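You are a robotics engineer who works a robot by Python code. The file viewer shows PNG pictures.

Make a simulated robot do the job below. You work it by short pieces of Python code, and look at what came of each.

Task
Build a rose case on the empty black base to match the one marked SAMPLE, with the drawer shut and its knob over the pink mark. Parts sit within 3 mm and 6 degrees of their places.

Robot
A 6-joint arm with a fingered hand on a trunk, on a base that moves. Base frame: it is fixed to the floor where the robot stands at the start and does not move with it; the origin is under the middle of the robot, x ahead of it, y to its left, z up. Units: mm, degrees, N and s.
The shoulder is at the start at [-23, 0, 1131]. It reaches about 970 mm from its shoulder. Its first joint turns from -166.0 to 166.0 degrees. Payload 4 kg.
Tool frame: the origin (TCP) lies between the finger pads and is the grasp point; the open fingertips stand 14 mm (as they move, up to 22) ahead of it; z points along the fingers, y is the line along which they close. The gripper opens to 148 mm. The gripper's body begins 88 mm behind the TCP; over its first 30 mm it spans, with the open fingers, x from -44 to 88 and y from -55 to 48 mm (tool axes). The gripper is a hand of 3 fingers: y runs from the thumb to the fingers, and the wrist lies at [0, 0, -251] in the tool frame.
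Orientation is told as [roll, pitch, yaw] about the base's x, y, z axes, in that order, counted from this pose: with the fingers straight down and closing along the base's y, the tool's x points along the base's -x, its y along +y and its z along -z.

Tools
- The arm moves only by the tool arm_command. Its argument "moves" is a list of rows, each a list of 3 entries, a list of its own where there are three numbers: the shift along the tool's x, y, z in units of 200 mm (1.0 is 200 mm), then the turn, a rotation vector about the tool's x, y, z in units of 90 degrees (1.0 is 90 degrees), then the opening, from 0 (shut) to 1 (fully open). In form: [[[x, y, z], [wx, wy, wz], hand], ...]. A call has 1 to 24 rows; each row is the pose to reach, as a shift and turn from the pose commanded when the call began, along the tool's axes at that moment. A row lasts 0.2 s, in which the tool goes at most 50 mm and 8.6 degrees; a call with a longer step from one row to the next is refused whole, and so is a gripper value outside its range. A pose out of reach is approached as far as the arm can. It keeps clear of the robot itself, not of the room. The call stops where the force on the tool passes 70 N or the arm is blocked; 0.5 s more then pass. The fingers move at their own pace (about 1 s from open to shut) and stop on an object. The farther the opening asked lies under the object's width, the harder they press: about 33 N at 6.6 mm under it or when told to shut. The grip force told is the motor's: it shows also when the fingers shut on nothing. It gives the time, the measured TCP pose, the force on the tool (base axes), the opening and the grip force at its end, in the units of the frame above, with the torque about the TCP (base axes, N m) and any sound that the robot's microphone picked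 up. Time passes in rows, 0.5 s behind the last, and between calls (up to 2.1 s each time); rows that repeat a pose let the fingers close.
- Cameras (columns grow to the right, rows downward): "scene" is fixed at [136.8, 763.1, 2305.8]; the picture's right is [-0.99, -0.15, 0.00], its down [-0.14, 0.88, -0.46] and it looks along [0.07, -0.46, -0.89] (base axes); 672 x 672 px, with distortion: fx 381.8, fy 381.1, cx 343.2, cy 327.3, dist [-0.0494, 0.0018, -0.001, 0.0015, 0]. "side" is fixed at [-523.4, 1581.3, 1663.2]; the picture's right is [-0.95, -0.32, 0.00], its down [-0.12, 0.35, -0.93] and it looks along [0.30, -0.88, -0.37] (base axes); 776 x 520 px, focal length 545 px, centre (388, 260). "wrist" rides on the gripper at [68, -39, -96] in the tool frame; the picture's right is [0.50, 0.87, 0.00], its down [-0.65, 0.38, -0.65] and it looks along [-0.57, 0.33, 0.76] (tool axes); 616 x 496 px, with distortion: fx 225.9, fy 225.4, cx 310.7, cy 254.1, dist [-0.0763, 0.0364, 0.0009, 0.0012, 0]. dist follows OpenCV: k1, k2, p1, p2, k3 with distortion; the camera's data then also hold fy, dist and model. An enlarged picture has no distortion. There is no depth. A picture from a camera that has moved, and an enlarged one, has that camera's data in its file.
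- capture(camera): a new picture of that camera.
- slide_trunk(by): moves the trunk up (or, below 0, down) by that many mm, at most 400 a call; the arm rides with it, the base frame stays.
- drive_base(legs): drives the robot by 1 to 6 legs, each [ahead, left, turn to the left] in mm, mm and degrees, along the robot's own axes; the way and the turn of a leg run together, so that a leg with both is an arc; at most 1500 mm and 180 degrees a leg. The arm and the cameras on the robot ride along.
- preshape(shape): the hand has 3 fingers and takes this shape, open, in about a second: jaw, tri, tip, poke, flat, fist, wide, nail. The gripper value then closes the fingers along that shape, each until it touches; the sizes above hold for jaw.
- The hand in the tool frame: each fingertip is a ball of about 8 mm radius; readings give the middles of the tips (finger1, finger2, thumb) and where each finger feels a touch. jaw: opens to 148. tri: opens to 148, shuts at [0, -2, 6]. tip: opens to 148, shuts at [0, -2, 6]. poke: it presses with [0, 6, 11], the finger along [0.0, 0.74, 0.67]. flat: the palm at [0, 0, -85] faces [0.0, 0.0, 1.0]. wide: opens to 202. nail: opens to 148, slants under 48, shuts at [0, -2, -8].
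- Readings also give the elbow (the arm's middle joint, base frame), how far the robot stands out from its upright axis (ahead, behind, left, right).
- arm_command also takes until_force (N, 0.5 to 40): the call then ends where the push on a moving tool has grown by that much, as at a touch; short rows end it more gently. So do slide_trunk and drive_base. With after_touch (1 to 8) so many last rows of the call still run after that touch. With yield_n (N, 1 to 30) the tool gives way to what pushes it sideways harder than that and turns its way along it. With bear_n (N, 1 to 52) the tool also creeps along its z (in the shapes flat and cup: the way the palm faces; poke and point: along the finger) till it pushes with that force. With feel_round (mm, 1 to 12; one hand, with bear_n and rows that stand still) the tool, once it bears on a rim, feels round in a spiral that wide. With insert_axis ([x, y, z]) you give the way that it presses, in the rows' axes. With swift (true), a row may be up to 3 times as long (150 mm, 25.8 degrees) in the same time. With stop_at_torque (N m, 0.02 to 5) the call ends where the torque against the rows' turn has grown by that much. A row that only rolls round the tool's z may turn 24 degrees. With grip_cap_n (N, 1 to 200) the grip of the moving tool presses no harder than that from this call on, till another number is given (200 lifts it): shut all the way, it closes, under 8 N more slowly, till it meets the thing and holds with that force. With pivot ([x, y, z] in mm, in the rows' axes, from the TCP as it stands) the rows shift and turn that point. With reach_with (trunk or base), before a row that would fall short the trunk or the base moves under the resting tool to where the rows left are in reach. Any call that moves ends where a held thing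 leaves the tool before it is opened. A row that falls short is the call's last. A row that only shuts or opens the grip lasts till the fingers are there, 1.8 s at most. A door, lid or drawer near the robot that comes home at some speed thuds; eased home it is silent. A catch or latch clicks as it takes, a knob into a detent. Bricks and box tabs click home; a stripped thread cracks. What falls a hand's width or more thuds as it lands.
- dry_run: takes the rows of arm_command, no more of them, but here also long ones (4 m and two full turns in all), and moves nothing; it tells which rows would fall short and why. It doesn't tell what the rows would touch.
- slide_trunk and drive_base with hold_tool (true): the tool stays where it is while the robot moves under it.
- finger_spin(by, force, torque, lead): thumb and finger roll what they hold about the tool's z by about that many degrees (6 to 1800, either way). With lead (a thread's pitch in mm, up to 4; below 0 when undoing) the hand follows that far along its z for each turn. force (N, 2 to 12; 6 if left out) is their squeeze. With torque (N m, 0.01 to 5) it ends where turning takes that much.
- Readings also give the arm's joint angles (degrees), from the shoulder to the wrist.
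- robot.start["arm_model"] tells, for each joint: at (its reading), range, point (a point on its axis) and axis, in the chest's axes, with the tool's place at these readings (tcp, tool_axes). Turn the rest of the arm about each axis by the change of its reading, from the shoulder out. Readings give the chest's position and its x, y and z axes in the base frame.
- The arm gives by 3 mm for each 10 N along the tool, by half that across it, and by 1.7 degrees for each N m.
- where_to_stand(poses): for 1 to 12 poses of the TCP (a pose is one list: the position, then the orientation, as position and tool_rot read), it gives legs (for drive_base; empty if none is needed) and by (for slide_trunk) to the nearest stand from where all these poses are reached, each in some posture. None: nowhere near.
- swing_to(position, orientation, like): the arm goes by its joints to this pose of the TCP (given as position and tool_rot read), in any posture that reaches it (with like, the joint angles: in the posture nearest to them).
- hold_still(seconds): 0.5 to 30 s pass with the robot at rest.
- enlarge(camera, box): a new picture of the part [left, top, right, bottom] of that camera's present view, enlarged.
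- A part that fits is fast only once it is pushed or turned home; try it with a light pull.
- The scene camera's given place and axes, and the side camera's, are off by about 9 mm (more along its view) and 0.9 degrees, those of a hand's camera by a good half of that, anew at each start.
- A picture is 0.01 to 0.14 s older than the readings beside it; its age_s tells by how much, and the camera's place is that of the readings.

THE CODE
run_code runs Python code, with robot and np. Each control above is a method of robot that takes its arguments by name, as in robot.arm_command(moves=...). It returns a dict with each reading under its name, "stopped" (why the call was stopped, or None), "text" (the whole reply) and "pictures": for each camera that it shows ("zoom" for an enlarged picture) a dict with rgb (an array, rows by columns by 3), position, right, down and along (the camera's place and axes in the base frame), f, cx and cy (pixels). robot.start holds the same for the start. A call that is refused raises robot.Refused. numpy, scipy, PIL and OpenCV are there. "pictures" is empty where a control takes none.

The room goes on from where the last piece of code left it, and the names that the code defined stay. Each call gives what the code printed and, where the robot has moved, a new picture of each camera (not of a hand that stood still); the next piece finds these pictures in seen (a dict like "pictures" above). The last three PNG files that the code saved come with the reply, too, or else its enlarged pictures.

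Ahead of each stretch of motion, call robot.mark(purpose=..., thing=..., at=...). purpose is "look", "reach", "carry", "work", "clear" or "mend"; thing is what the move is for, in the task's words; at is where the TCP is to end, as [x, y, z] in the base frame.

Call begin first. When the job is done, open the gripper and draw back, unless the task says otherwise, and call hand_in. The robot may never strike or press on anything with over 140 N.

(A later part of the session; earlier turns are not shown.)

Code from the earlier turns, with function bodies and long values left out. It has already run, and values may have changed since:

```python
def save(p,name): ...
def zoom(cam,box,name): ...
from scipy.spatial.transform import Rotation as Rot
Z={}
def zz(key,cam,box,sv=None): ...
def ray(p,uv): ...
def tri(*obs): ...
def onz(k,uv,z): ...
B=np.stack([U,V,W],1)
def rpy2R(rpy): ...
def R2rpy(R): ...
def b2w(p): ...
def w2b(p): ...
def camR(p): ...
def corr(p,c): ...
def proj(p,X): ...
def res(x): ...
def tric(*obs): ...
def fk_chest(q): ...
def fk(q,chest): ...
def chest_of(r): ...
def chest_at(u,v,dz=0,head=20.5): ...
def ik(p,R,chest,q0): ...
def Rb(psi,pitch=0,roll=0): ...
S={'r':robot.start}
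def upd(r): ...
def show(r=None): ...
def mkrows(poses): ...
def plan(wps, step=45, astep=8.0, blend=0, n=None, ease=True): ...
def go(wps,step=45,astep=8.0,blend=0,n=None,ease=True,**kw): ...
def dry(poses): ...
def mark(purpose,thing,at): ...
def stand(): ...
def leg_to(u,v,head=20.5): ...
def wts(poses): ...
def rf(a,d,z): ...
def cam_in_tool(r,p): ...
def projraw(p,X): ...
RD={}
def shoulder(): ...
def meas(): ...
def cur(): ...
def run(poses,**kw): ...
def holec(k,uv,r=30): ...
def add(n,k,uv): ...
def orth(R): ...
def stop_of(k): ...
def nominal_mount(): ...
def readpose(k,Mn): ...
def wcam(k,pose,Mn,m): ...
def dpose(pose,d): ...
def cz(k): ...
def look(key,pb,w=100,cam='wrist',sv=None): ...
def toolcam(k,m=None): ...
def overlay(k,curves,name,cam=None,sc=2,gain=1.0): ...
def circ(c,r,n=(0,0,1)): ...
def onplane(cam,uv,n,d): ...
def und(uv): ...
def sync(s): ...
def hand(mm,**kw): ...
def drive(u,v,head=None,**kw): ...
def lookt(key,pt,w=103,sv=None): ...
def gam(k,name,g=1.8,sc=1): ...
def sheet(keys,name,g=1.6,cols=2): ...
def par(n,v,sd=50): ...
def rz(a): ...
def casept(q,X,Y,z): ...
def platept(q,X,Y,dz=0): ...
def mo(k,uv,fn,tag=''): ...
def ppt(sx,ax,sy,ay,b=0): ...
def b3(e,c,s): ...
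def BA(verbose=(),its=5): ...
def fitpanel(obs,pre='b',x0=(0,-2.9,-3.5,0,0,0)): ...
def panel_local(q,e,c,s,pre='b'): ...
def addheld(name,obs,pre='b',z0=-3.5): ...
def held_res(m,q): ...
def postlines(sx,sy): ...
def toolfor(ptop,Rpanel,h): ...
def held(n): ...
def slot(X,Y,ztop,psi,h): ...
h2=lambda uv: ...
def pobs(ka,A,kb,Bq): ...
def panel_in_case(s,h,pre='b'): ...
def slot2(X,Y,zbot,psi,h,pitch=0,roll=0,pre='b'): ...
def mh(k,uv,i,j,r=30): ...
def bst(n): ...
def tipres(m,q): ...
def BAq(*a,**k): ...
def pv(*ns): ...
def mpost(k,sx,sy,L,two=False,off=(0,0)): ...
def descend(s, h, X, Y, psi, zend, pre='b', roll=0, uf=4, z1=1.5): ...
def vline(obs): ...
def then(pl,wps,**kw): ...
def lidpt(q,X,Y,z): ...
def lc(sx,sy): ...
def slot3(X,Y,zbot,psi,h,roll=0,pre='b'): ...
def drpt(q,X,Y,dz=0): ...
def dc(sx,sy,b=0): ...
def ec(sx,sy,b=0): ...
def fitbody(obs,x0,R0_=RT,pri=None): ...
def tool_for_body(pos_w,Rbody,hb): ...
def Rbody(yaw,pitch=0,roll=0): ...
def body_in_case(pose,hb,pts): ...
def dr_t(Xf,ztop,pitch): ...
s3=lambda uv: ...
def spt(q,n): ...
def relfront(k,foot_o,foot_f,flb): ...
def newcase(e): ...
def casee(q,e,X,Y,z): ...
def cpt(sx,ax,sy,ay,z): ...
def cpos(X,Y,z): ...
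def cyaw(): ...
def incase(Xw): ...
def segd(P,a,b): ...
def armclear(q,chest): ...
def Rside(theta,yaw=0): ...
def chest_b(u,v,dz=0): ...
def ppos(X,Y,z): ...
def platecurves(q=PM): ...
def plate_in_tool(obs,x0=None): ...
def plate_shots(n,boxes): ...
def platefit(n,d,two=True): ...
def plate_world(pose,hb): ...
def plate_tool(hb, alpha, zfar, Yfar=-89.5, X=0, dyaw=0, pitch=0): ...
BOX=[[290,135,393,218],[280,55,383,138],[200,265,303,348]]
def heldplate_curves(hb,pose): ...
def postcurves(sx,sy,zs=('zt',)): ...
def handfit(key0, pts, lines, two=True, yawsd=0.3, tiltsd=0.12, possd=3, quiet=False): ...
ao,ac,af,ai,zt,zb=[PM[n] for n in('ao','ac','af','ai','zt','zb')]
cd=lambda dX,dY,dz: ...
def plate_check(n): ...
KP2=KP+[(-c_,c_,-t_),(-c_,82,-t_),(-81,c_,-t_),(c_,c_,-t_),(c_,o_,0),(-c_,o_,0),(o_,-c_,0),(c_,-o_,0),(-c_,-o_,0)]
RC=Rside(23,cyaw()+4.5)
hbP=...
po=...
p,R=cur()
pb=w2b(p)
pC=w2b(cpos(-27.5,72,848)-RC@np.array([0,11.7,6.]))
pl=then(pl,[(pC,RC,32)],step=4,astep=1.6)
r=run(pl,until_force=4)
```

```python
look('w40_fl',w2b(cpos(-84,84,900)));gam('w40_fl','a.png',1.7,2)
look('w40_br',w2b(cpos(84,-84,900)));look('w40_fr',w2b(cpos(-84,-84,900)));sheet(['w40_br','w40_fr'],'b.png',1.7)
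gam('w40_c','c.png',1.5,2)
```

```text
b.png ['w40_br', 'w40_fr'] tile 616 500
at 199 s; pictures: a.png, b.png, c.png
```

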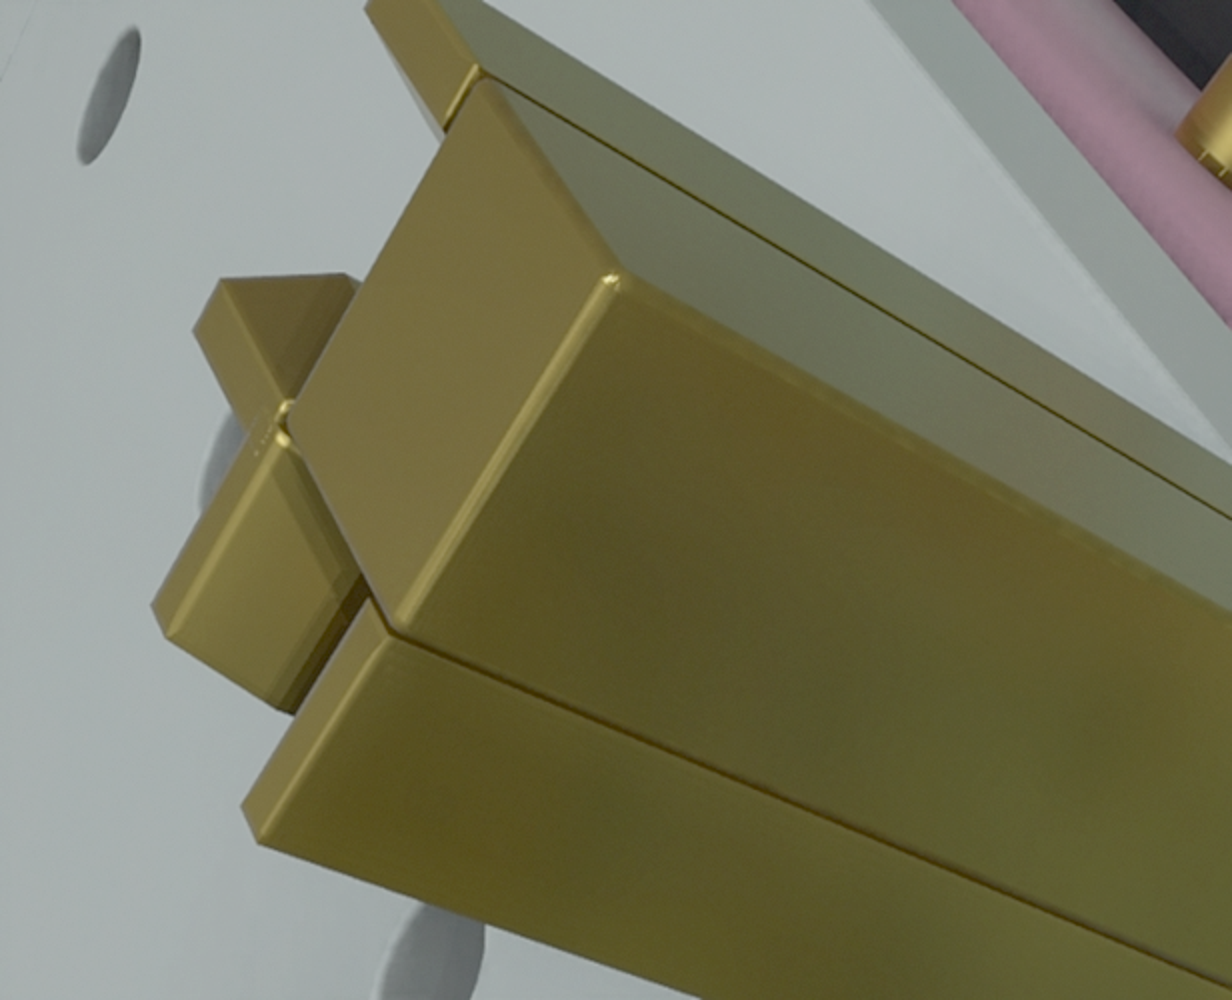

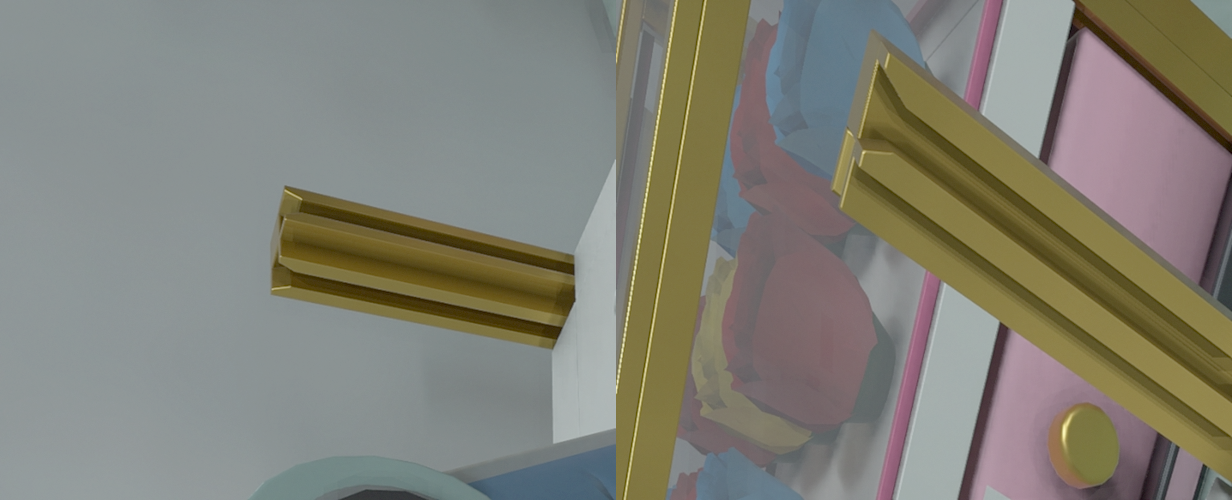

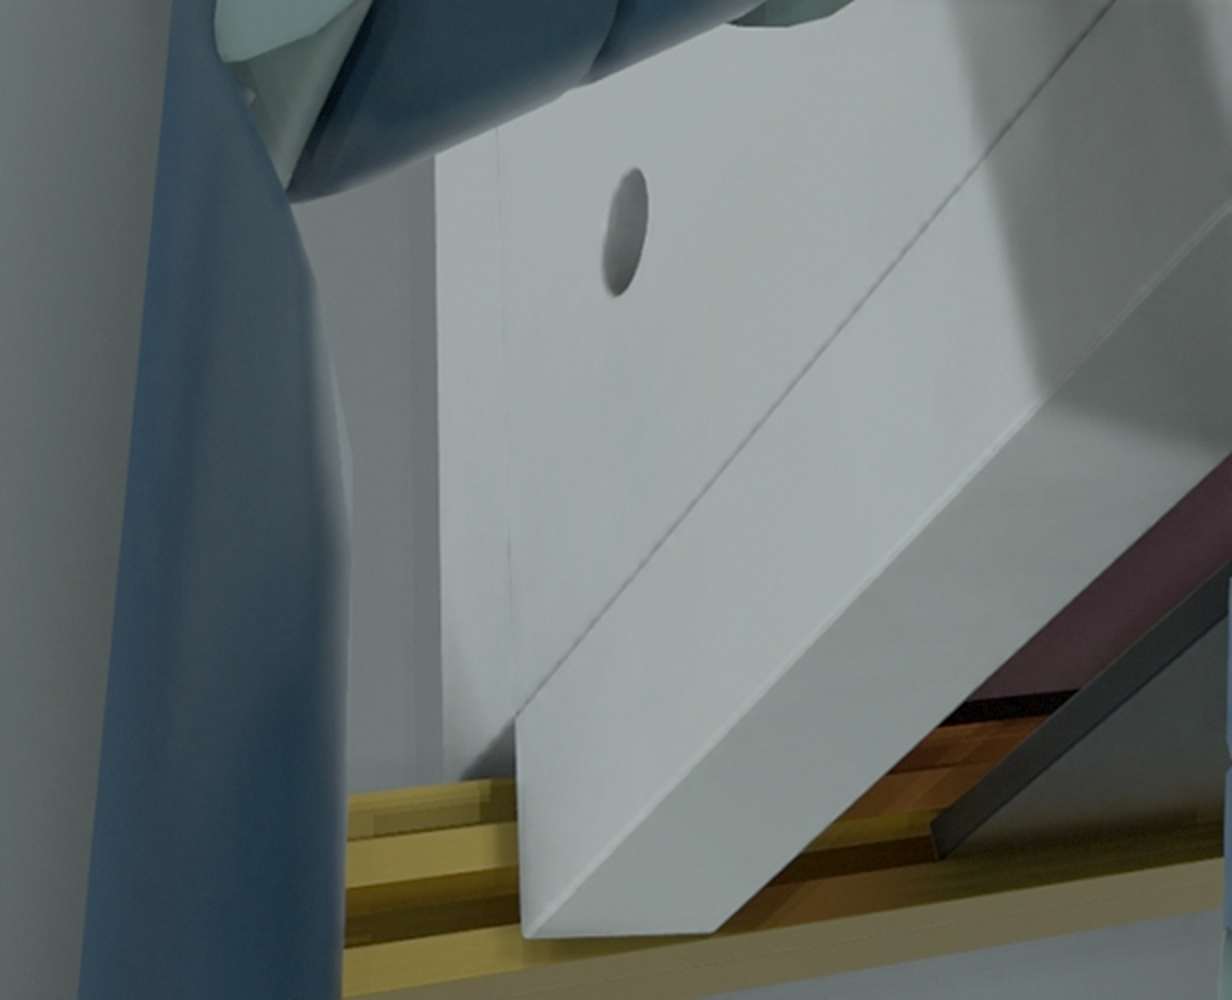

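```python
x2=lambda u,v,o=0:((u-o)*2+.5,v*2+.5)
po=handfit('w40_fl',[('w40_fl',(617,272),(-ao,ao,zt)),('w40_fl',(256,844),(-af,ao,zt)),('w40_fl',(191,331),(-ai,af,zt)),('w40_fl',(149,606),(-af,ai,zt)),
  ('w40_fr',x2(873,29,616),(-ao,-ao,zt)),('w40_fr',x2(833,190,616),(-af,-ao,zt)),('w40_br',x2(286,185),(af,-ao,zt)),('w40_br',x2(271,294),(ao,-af,zt))],
 [('w40_fl',(1232,464),(-ao,af)),('w40_fl',(703,1000),(-af,ao)),('w40_c',(1200,917),(ao,ao)),('w40_c',(1200,859),(af,ao)),('w40_c',(360,794),(ai,af)),('w40_c',(360,996),(af,ao))])
for t in S['r']['fingertips']: print('tip in case',incase(po[0]+po[1]@np.array(t)))
RW=Rside(24,cyaw()+1.5);tipT=np.array([0,12.7,6.])
W=lambda X,Y,z,R=RW:w2b(cpos(X,Y,z)-R@tipT)
sync('w40');p,R=cur();pb=w2b(p)
pl=plan([(pb+cd(2.5,2.5,0.6),R,37)],n=2,ease=False)
pl=then(pl,[(W(-23,84,848.5),RW,37),(W(-23,91,848),RW,37)],step=5,astep=1.5,ease=False)
pl=then(pl,[(W(-23,93.3,844),RW,37),(W(-23,95.8,839),RW,37),(W(-23,97,834),RW,37),(W(-23,98.5,830.5),RW,37)],step=3,ease=False)
ch=chest_of(S['r']);q=np.array(S['r']['joint angles'],float)
print(len(pl),armclear(ik(*pl[-1][:2],ch,q)[0],ch))
assert abs(incase(po[0])[1]-73)<3
r=run(pl,until_force=4);print(r['fingertips'])
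RD['w41_e']=S['r'];lookt('w41_e',(10,5,0),w=154);gam('w41_e','a.png',2.0,2)
look('s_p41',w2b(cpos(0,0,860)),w=64,cam='scene');gam('s_p41','b.png',1.4,2)
```

```text
hand vs reading [-0.48, 1.83, -1.11, -0.13, -0.08, 0.26] sd [0.06, 0.11, 0.07, 0.03, 0.05, 0.02] 
 res [-1.5  0.1 -0.1 -1.   1.6 -0.9  1.2  0.7  0.1 -0.3 -0.4 -1.  -0.4  0.7  0.5  0.4  3.1 -0.2 -1.3  2.2  1.2 -0.5]
tip in case [-45.3  69.4 847.4]
tip in case [ -8.4  73.  847.6]
tip in case [-26.9  60.1 875.6]
13 {'fore': 21, 'elb': 9, 'up': 75, 'hand': 173, 'wr': [945.0, -390.0, 947.0]}
t 201.8 stop None | bench [ 935.6 -620.9  845.1] rpy [-65.8, -0.1, -2.9] | F [-0.1  0.4 -0.6] T [0.01, -0.0, 0.0] | grip 36.5 0.0 | q [146.8, 87.8, 0.0, 49.7, -65.1, 75.6, -50.7]
    {"joints allow a turn about the tool's z of": [220.0, -120.0], 'stops so far': 1}
   meas-cmd [ 0.6 -2.4  0.6] [0.2, -0.11, -0.37]
[[23.0, 14.7, 5.7], [-22.5, 13.6, 6.5], [0.0, -26.6, 5.4]]
at 202 s; pictures: scene, wrist, side, a.png, b.png
```

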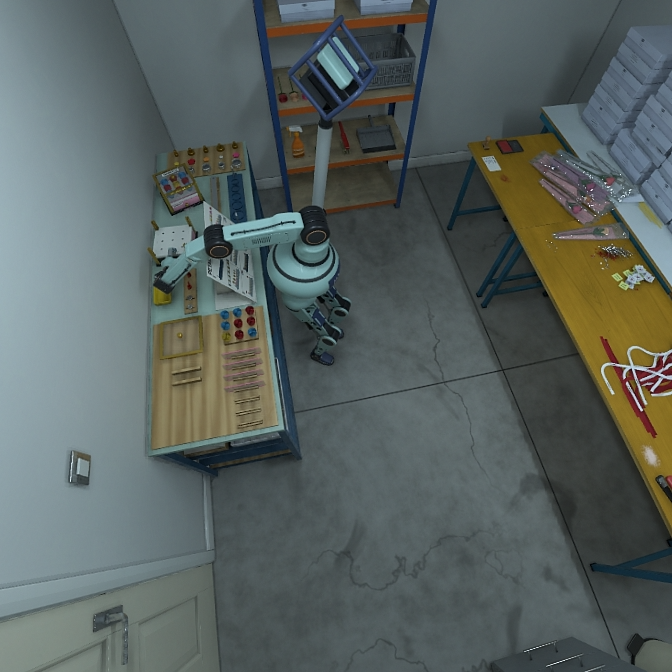

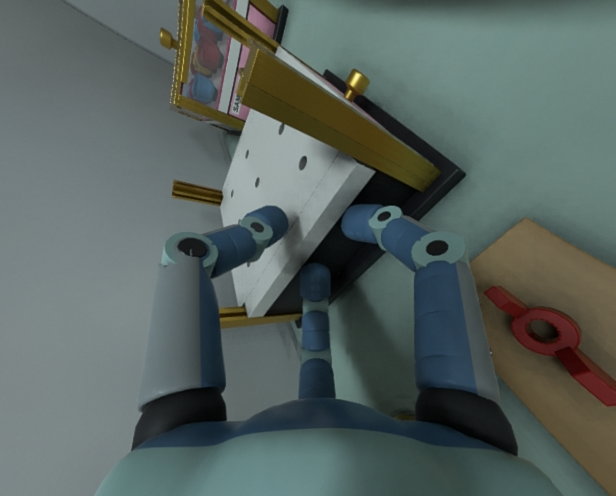

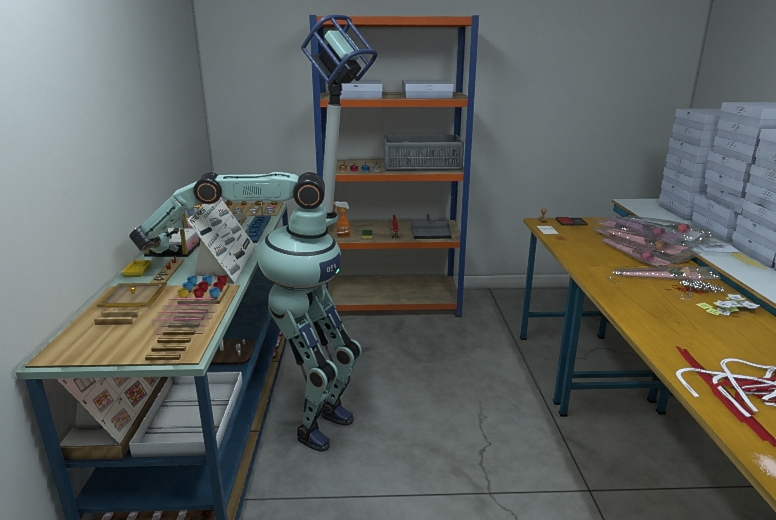

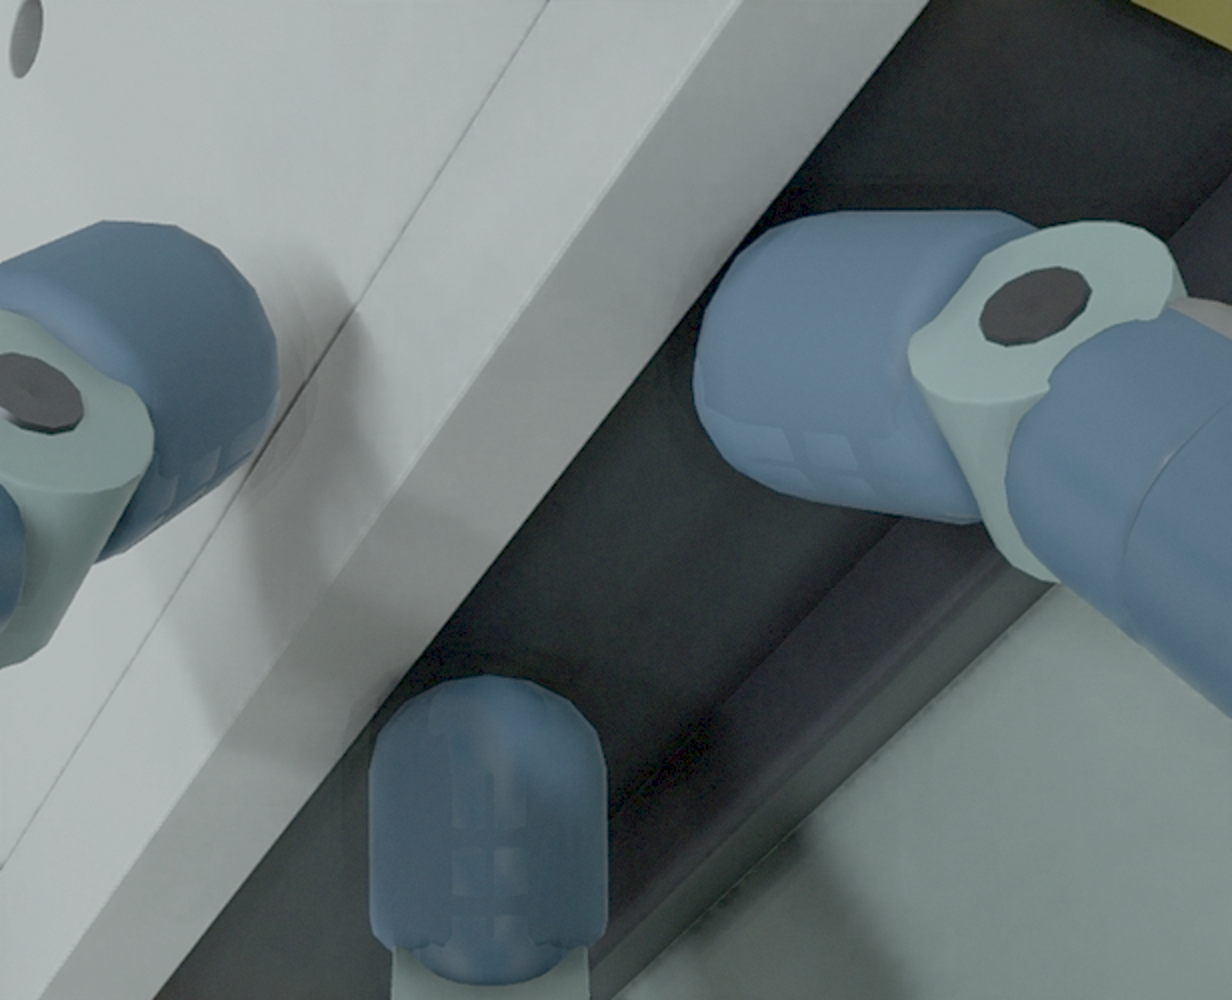

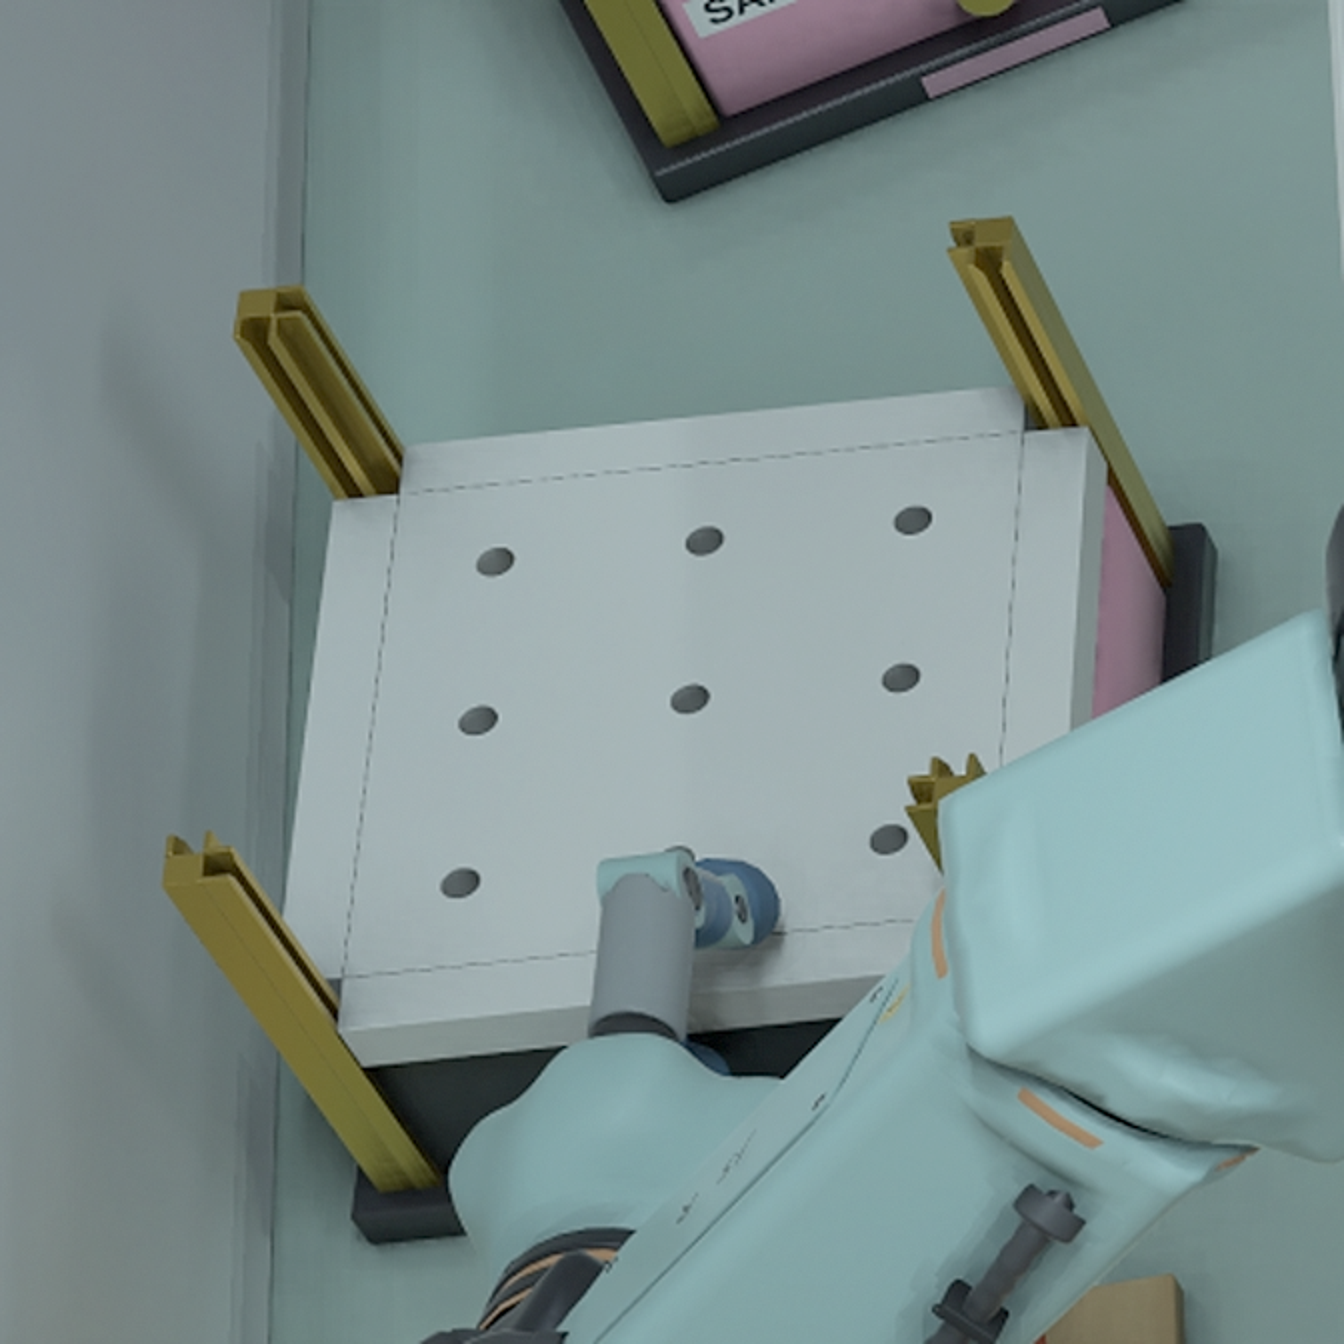

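```python
ch=cz('s_p41')
H9={(1,-1):(495,561),(0,-1):(704,540),(-1,-1):(913,520),(1,0):(478,720),(0,0):(690,698),(-1,0):(901,677),(1,1):(460,883),(-1,1):(888,839)}
for (i,j),uv in H9.items(): print((i,j),incase(onz(ch,holec('s_p41',h2(uv),16),850.2)))
for nm,uv in dict(BRo=(238,293),FRo=(1012,217),BLo=(165,887)).items(): print(nm,incase(onz(ch,h2(uv),zt)))
RD['w41_a']=S['r'];zz('w41_a','wrist',[220,110,400,255]);gam('w41_a','a.png',1.5,2)
RD['w41_c']=S['r'];zz('w41_c','wrist',[205,255,308,338]);gam('w41_c','b.png',1.7,2)
look('s_ro',(665,-190,820),w=64,cam='scene');gam('s_ro','c.png',1.4,2)
```

```text
(1, -1) [ 51.6 -52.5 850.2]
(0, -1) [  1.4 -52.6 850.2]
(-1, -1) [-48.5 -52.4 850.2]
(1, 0) [ 51.7  -2.5 850.2]
(0, 0) [  1.7  -2.5 850.2]
(-1, 0) [-48.4  -2.4 850.2]
(1, 1) [ 51.9  47.5 850.2]
(-1, 1) [-48.2  47.6 850.2]
BRo [ 91.9 -92.2 906.2]
FRo [-90.3 -92.2 906.2]
BLo [ 91.4  89.4 906.2]
at 202 s; pictures: a.png, b.png, c.png
```

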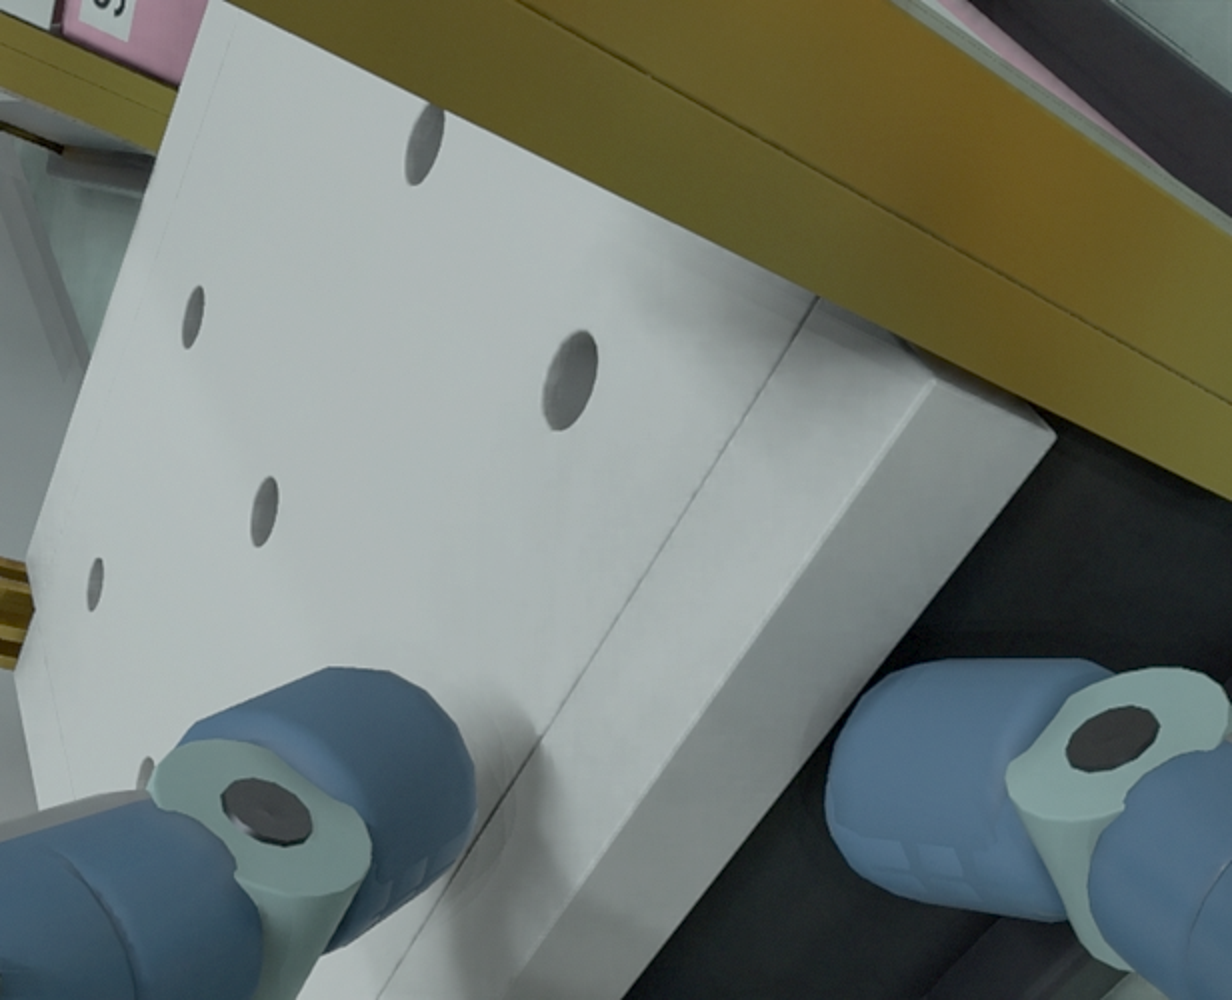

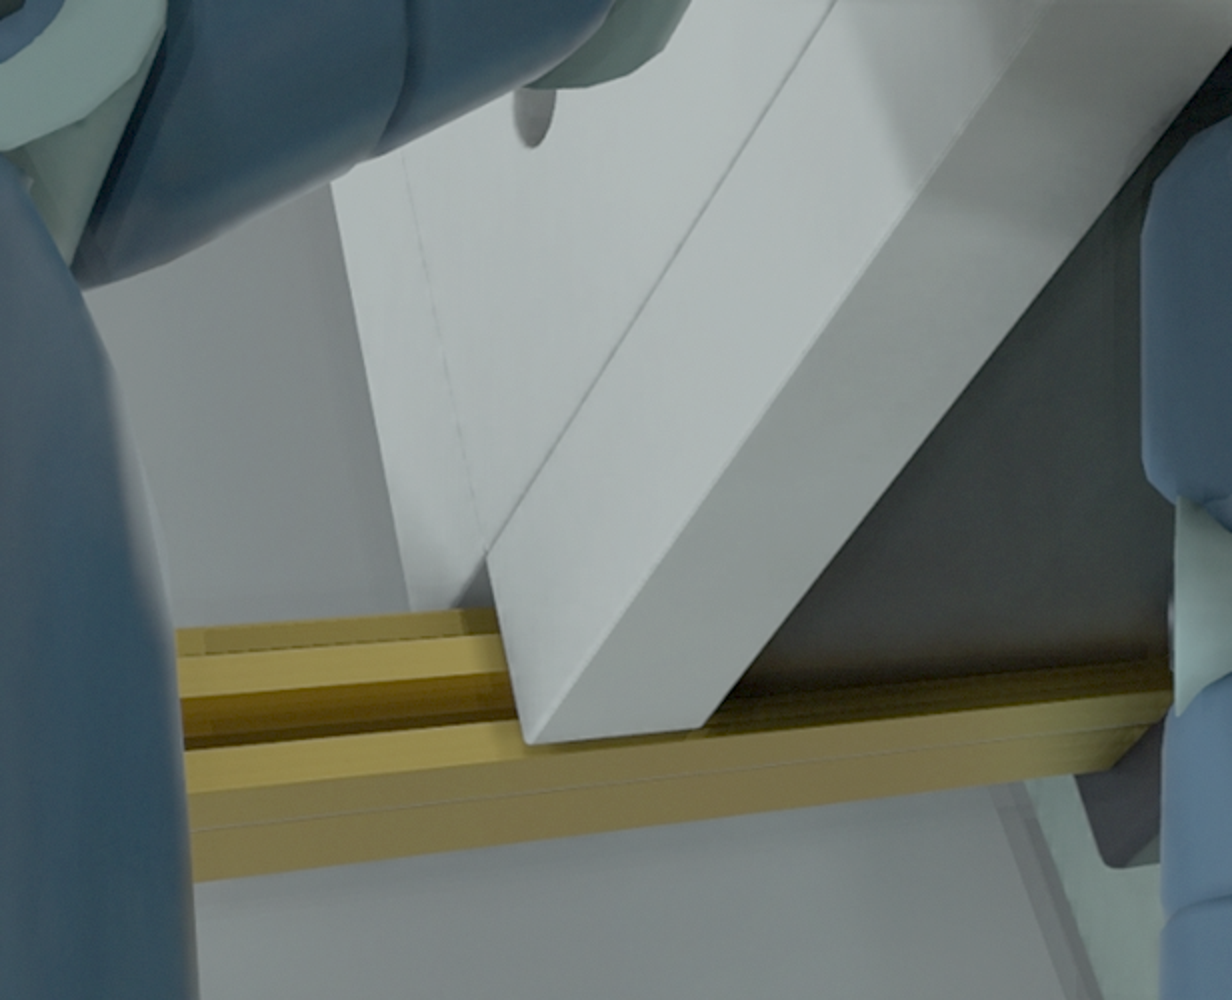

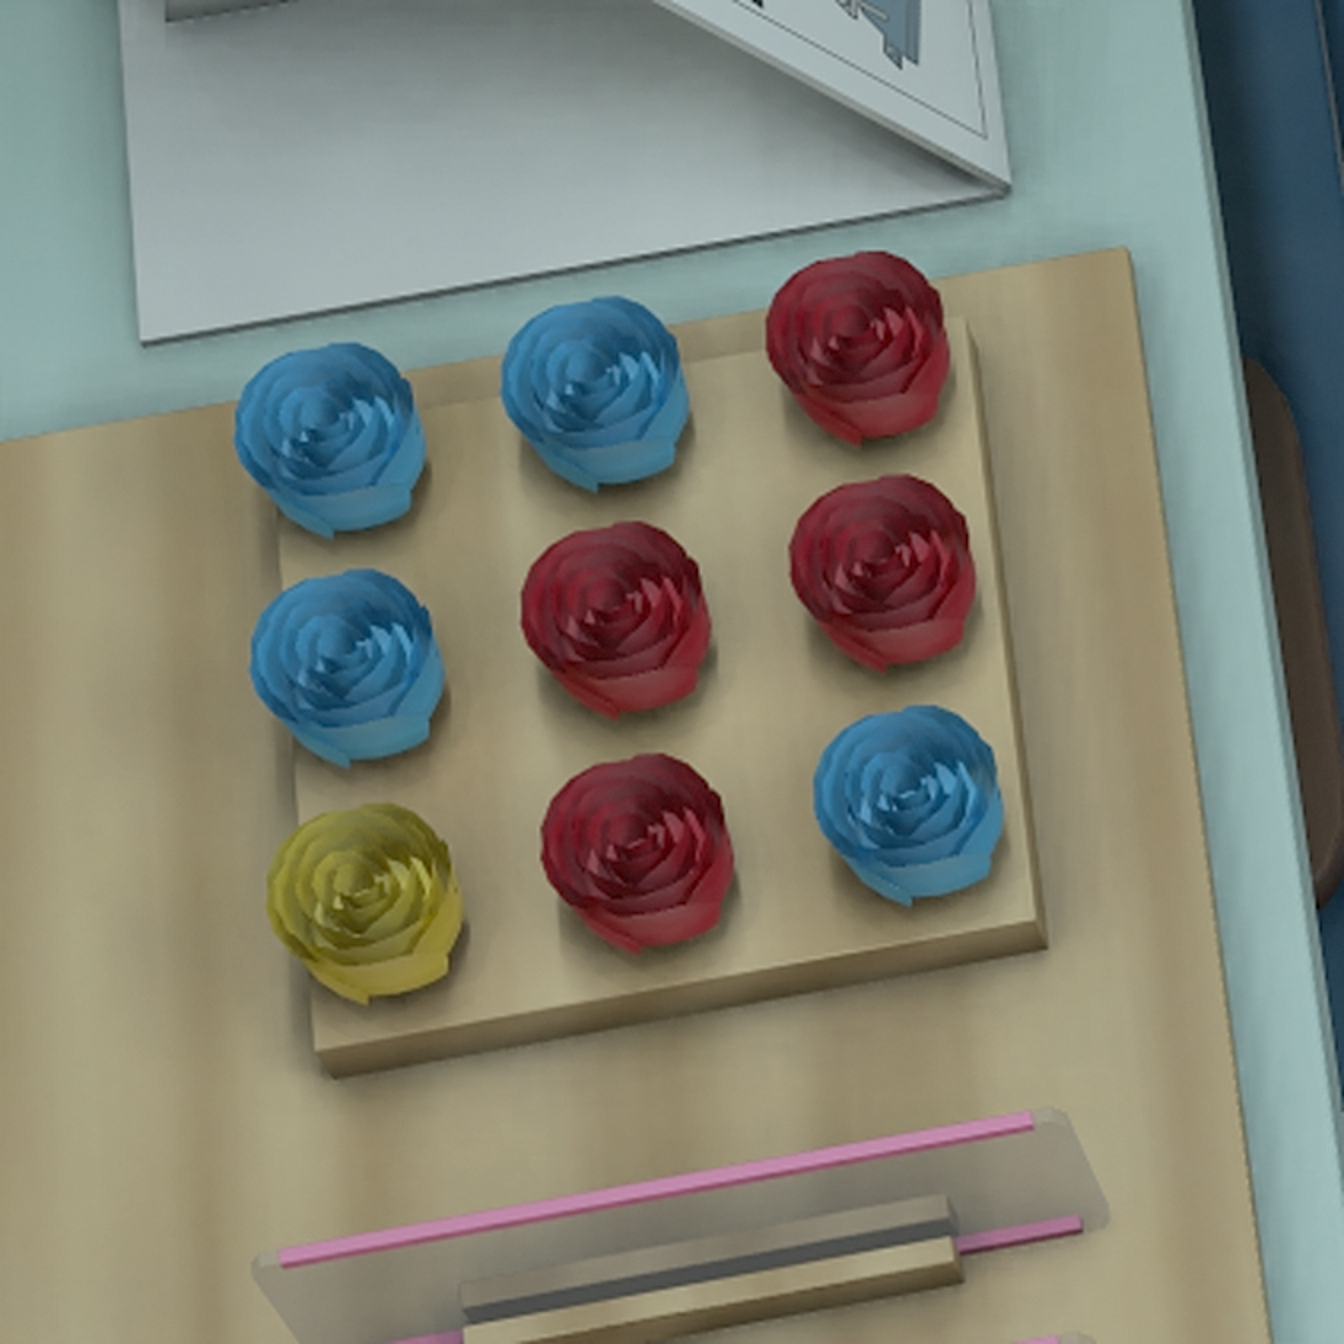

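```python
look('d_ro',(665,-190,820),w=78,cam='side');gam('d_ro','a.png',1.4,2)
print([k for k in Z if '_ro' in k])
sheet(['w19_ro1','w19_ro2','w16_ro','w15_ro'],'b.png',1.4)
look('s_sam',(925,-1085,870),w=60,cam='scene');gam('s_sam','c.png',1.6,2)
```

```text
['s_rose', 'w10_ro', 'w15_ro', 'w16_ro', 'w19_ro1', 'w19_ro2', 's_ro', 'd_ro']
b.png ['w19_ro1', 'w19_ro2', 'w16_ro', 'w15_ro'] tile 616 500
at 202 s; pictures: a.png, b.png, c.png
```

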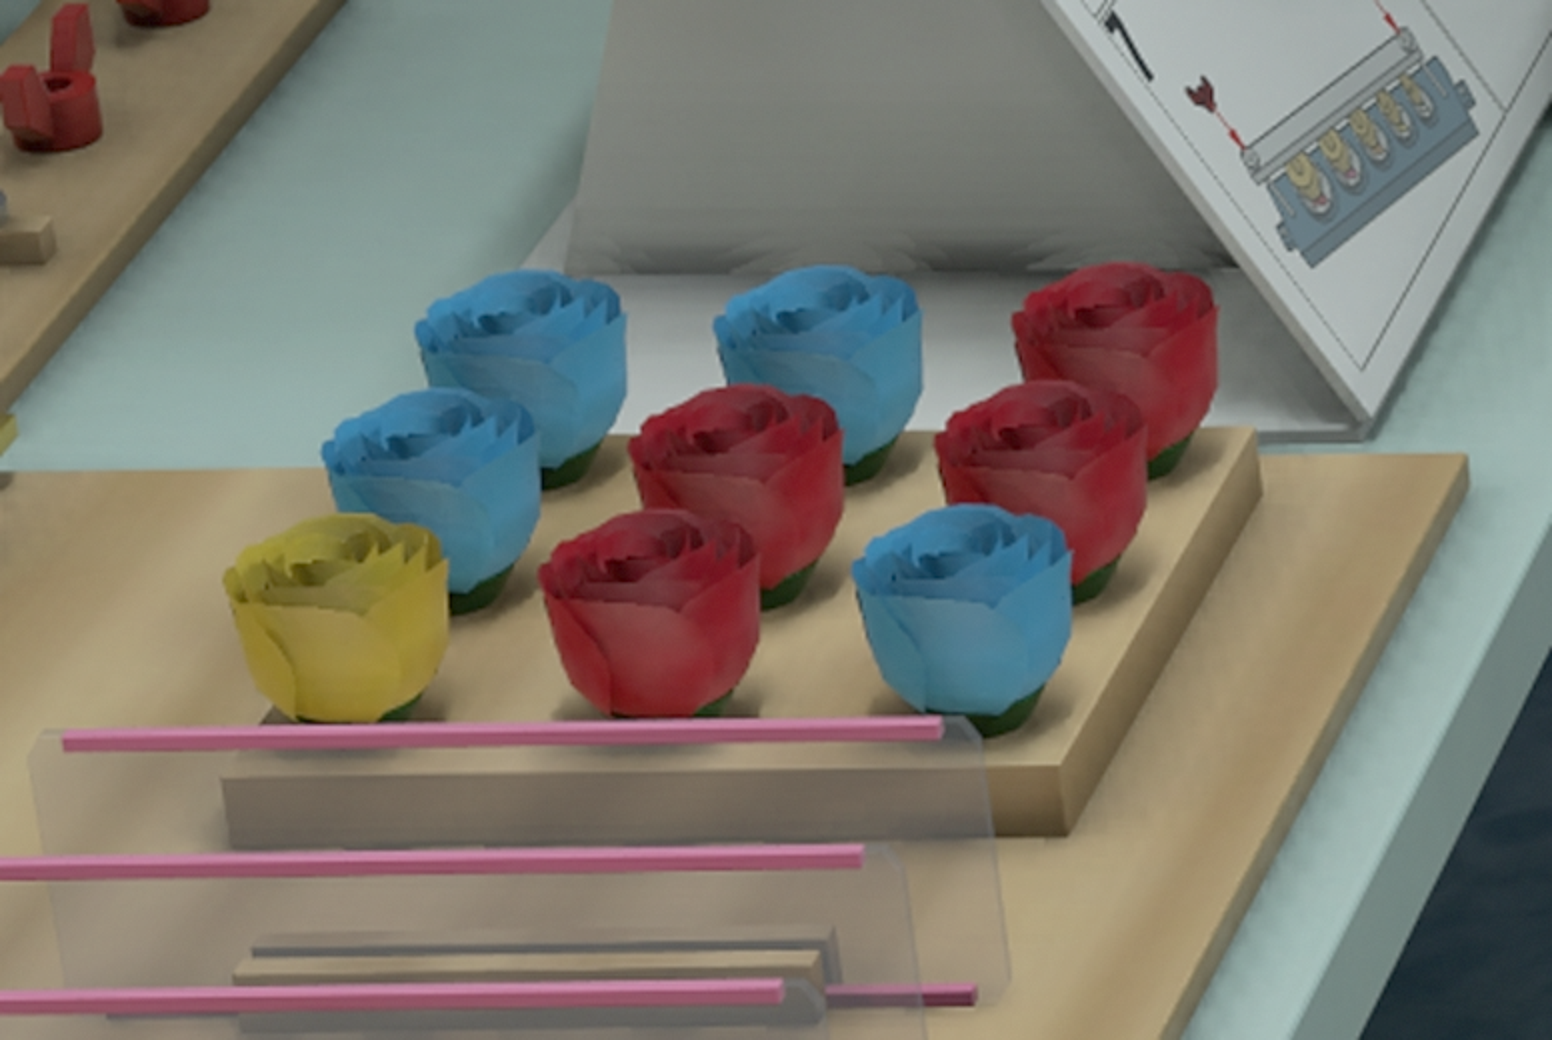

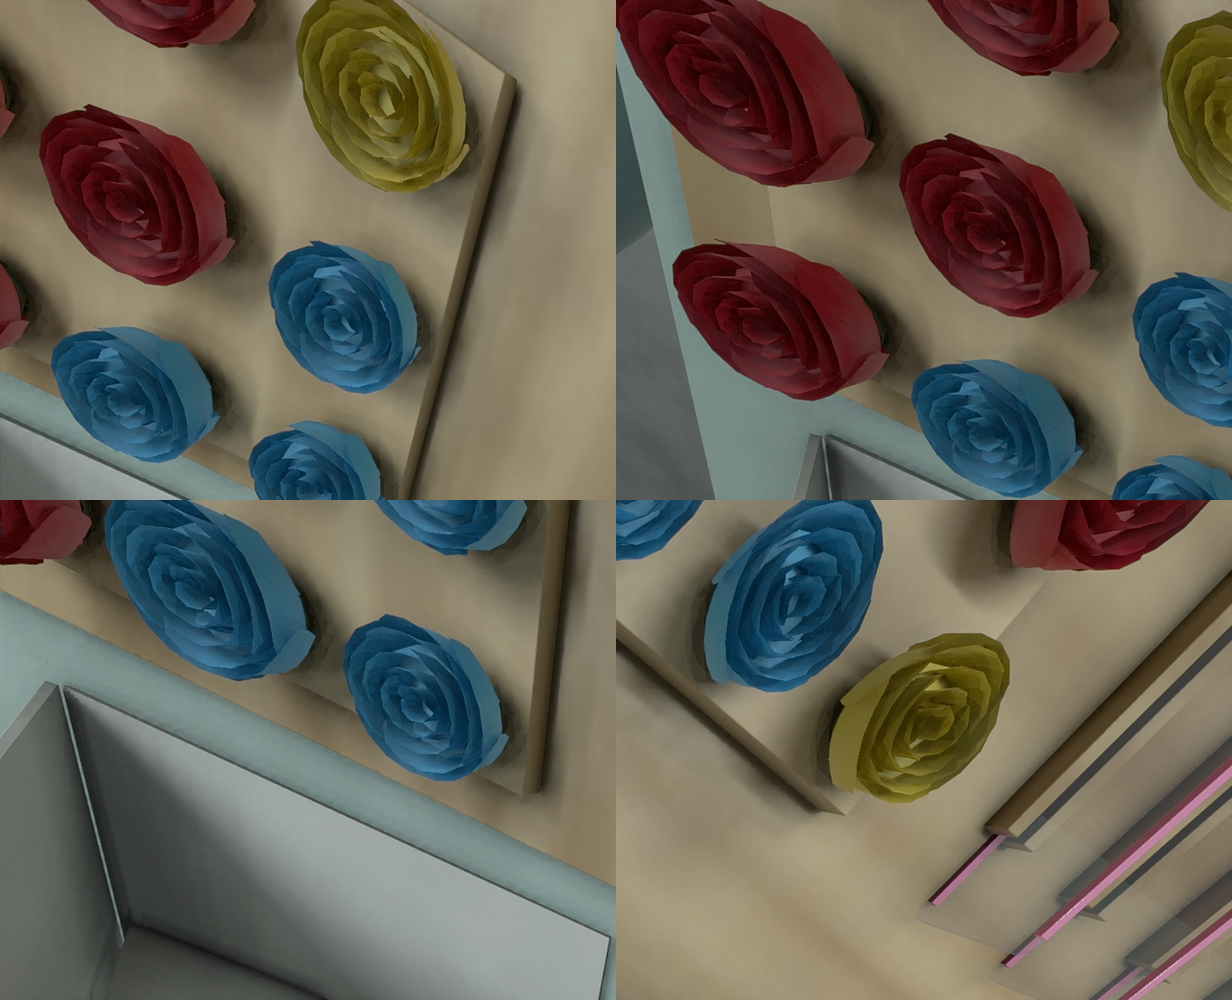

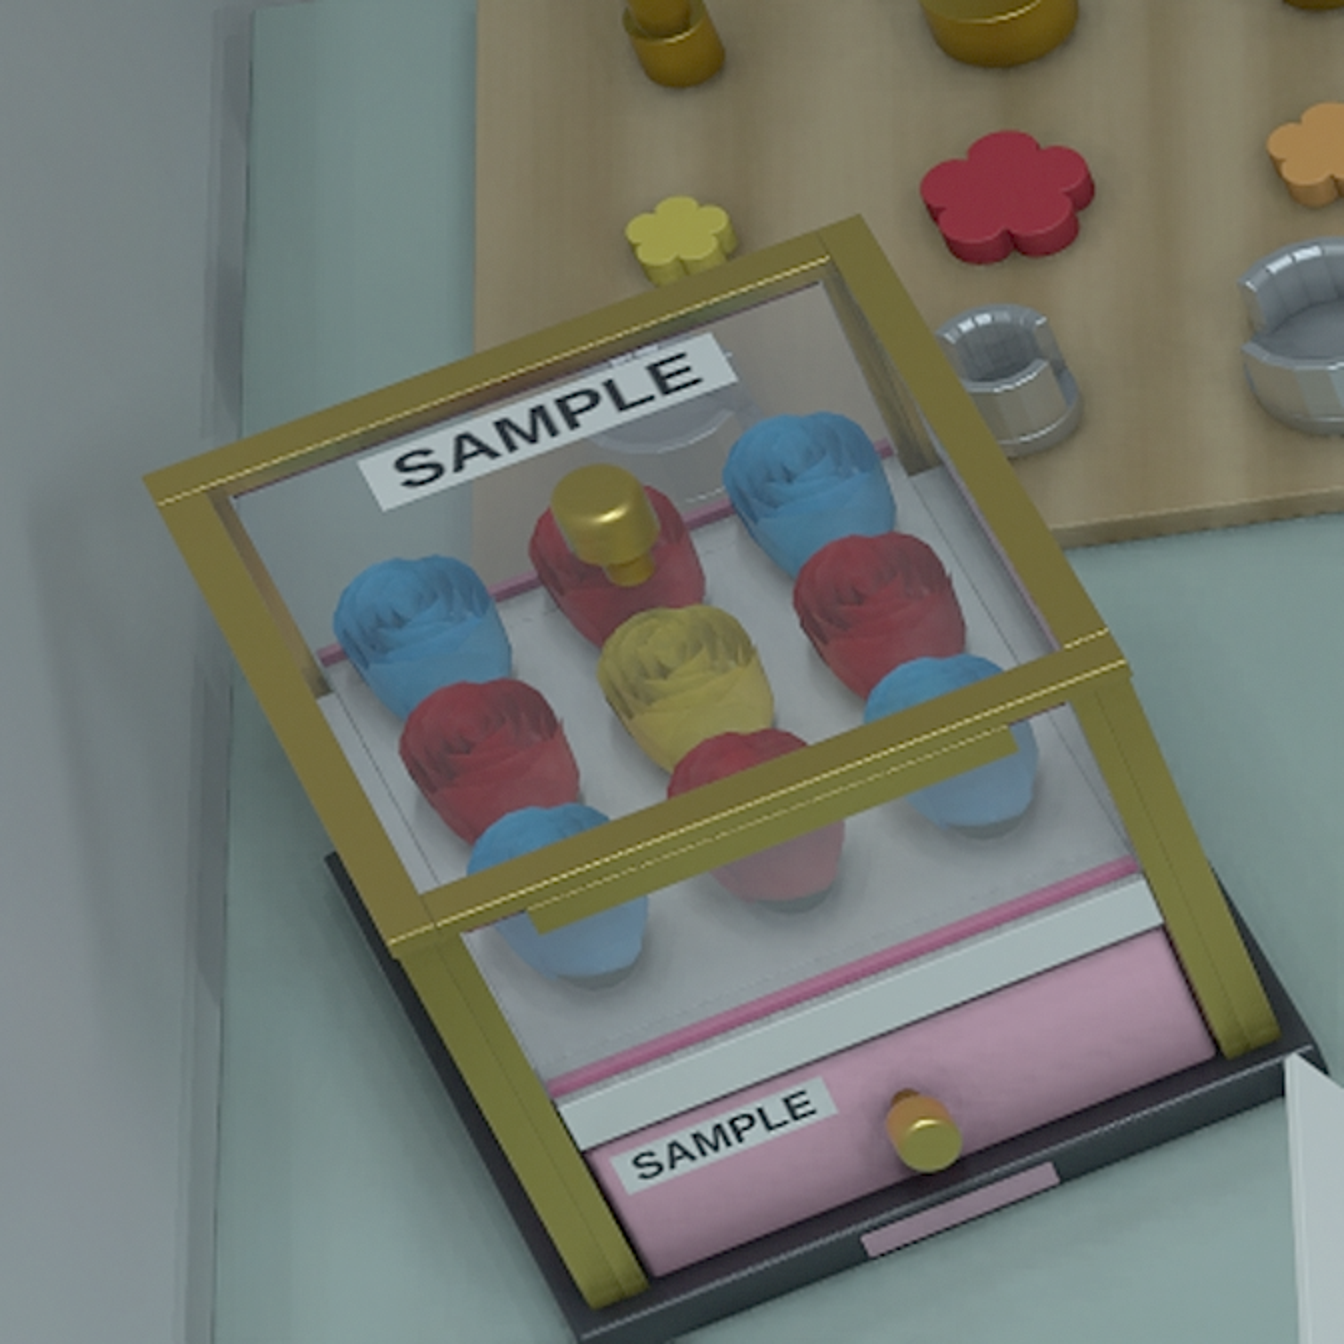

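```python
for n,v,sd in[('ru',665,50),('rv',-190,50),('ryaw',0,5),('rh',67,20),('rzt',798,20),('rzb',787,20)]: par(n,v,sd)
def rpt(q,X,Y,z): return B@(rz(q['ryaw'])@[X,Y,0]+[q['ru'],q['rv'],z])
rc=lambda sx,sy,z:(lambda q:rpt(q,sx*q['rh'],sy*q['rh'],q[z]))
for k,uv,f_ in [('s_ro',(314,1048),rc(1,1,'rzt')),('s_ro',(332,1078),rc(1,1,'rzb')),('s_ro',(1034,920),rc(-1,1,'rzt')),('s_ro',(1047,947),rc(-1,1,'rzb')),('s_ro',(963,317),rc(-1,-1,'rzt')),
   ('d_ro',(220,778),rc(1,1,'rzt')),('d_ro',(229,847),rc(1,1,'rzb')),('d_ro',(1060,764),rc(-1,1,'rzt')),('d_ro',(1068,834),rc(-1,1,'rzb')),('d_ro',(1255,428),rc(-1,-1,'rzt')),('d_ro',(1263,497),rc(-1,-1,'rzb'))]: mo(k,h2(uv),f_,'RB')
mo('w19_ro1',(506,72),rc(1,1,'rzt'),'RB');mo('w19_ro1',(517,80),rc(1,1,'rzb'),'RB');mo('w16_ro',(522,294),rc(1,-1,'rzt'),'RB');mo('w15_ro',(227,313),rc(1,1,'rzb'),'RB')
newcase('c3')
mpost('s_p41',1,-1,[('ao','ao',(238,293))],two=True);mpost('s_p41',-1,-1,[('ao','ao',(1012,217))],two=True);mpost('s_p41',1,1,[('ao','ao',(165,887))],two=True)
mpost('w38_a',-1,1,[('af','ao',(453,792)),('ao','af',(551,74)),('ai','af',(401,369)),('af','ai',(372,591))],two=True)
mpost('w38_fr',-1,-1,[('ao','ao',(539,282)),('af','ao',(473,565))],two=True);mpost('w38_c',1,1,[('ao','ao',(501,960)),('ao','af',(491,758)),('ai','af',(513,716))],two=True);mpost('w38_br',1,-1,[('af','ao',(585,396)),('ao','af',(566,594))],two=True)
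mpost('w36_fl',-1,1,[('ao','ao',(645,405)),('af','ao',(326,698)),('ao','af',(440,145)),('ai','af',(247,351)),('af','ai',(211,523))],two=True)
mpost('w36_b',-1,-1,[('ao','ao',(561,76)),('af','ao',(465,298))],two=True);mpost('w36_c',1,1,[('ao','ao',(983,866)),('ao','af',(957,685)),('ai','af',(993,646))],two=True);mpost('w36_br',1,-1,[('af','ao',(593,392)),('ao','ao',(554,488))],two=True)
BAq((),4);pv('r','c2','c3','z','a')
```

```text
cost 223.0 n 424 M [3.71, -4.64, -5.08, 0.34, -0.27, 0.41] sd [0.22, 0.17, 0.4, 0.03, 0.02, 0.03]
w36 [ 928.3 -643.1  929.3] [-72.3, -5.06, 2.56] d [-0.25, 0.85, -0.03, 0.03, -0.07, 0.03]
w38 [ 927.8 -644.3  885.5] [-72.55, -7.48, 1.6] d [0.35, -0.27, -0.08, -0.05, -0.12, 0.02]
   w0_a board_fr [62. 65.] [-0.6  3.6]
   d_hand2 tip1 [500. 466.] [0.5 7.9]
   s_hand tip2 [132. 560.] [ 3.7 -0.5]
   d_hand2 tip2 [167. 436.] [1.7 4.6]
   w7_brf BRf [302. 190.] [-4.1  0.5]
   s_draw D [114. 622.] [6.1 0.9]
   w15_ro RB [227. 313.] [-18.2  -1.2]
zt 906.75, zb 792.66, ao 90.80, ac 82.07, af 75.94, ai 80.98, zc 903.94, ab 98.00, c2u 951.01, c2v -718.76, c2yaw -4.05, ru 675.12, rv -200.94, ryaw -0.21, rh 74.84, rzt 802.72, rzb 788.90, c3u 951.54, c3v -720.65, c3yaw -4.19
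at 202 s; pictures: none, as the robot has not moved
```

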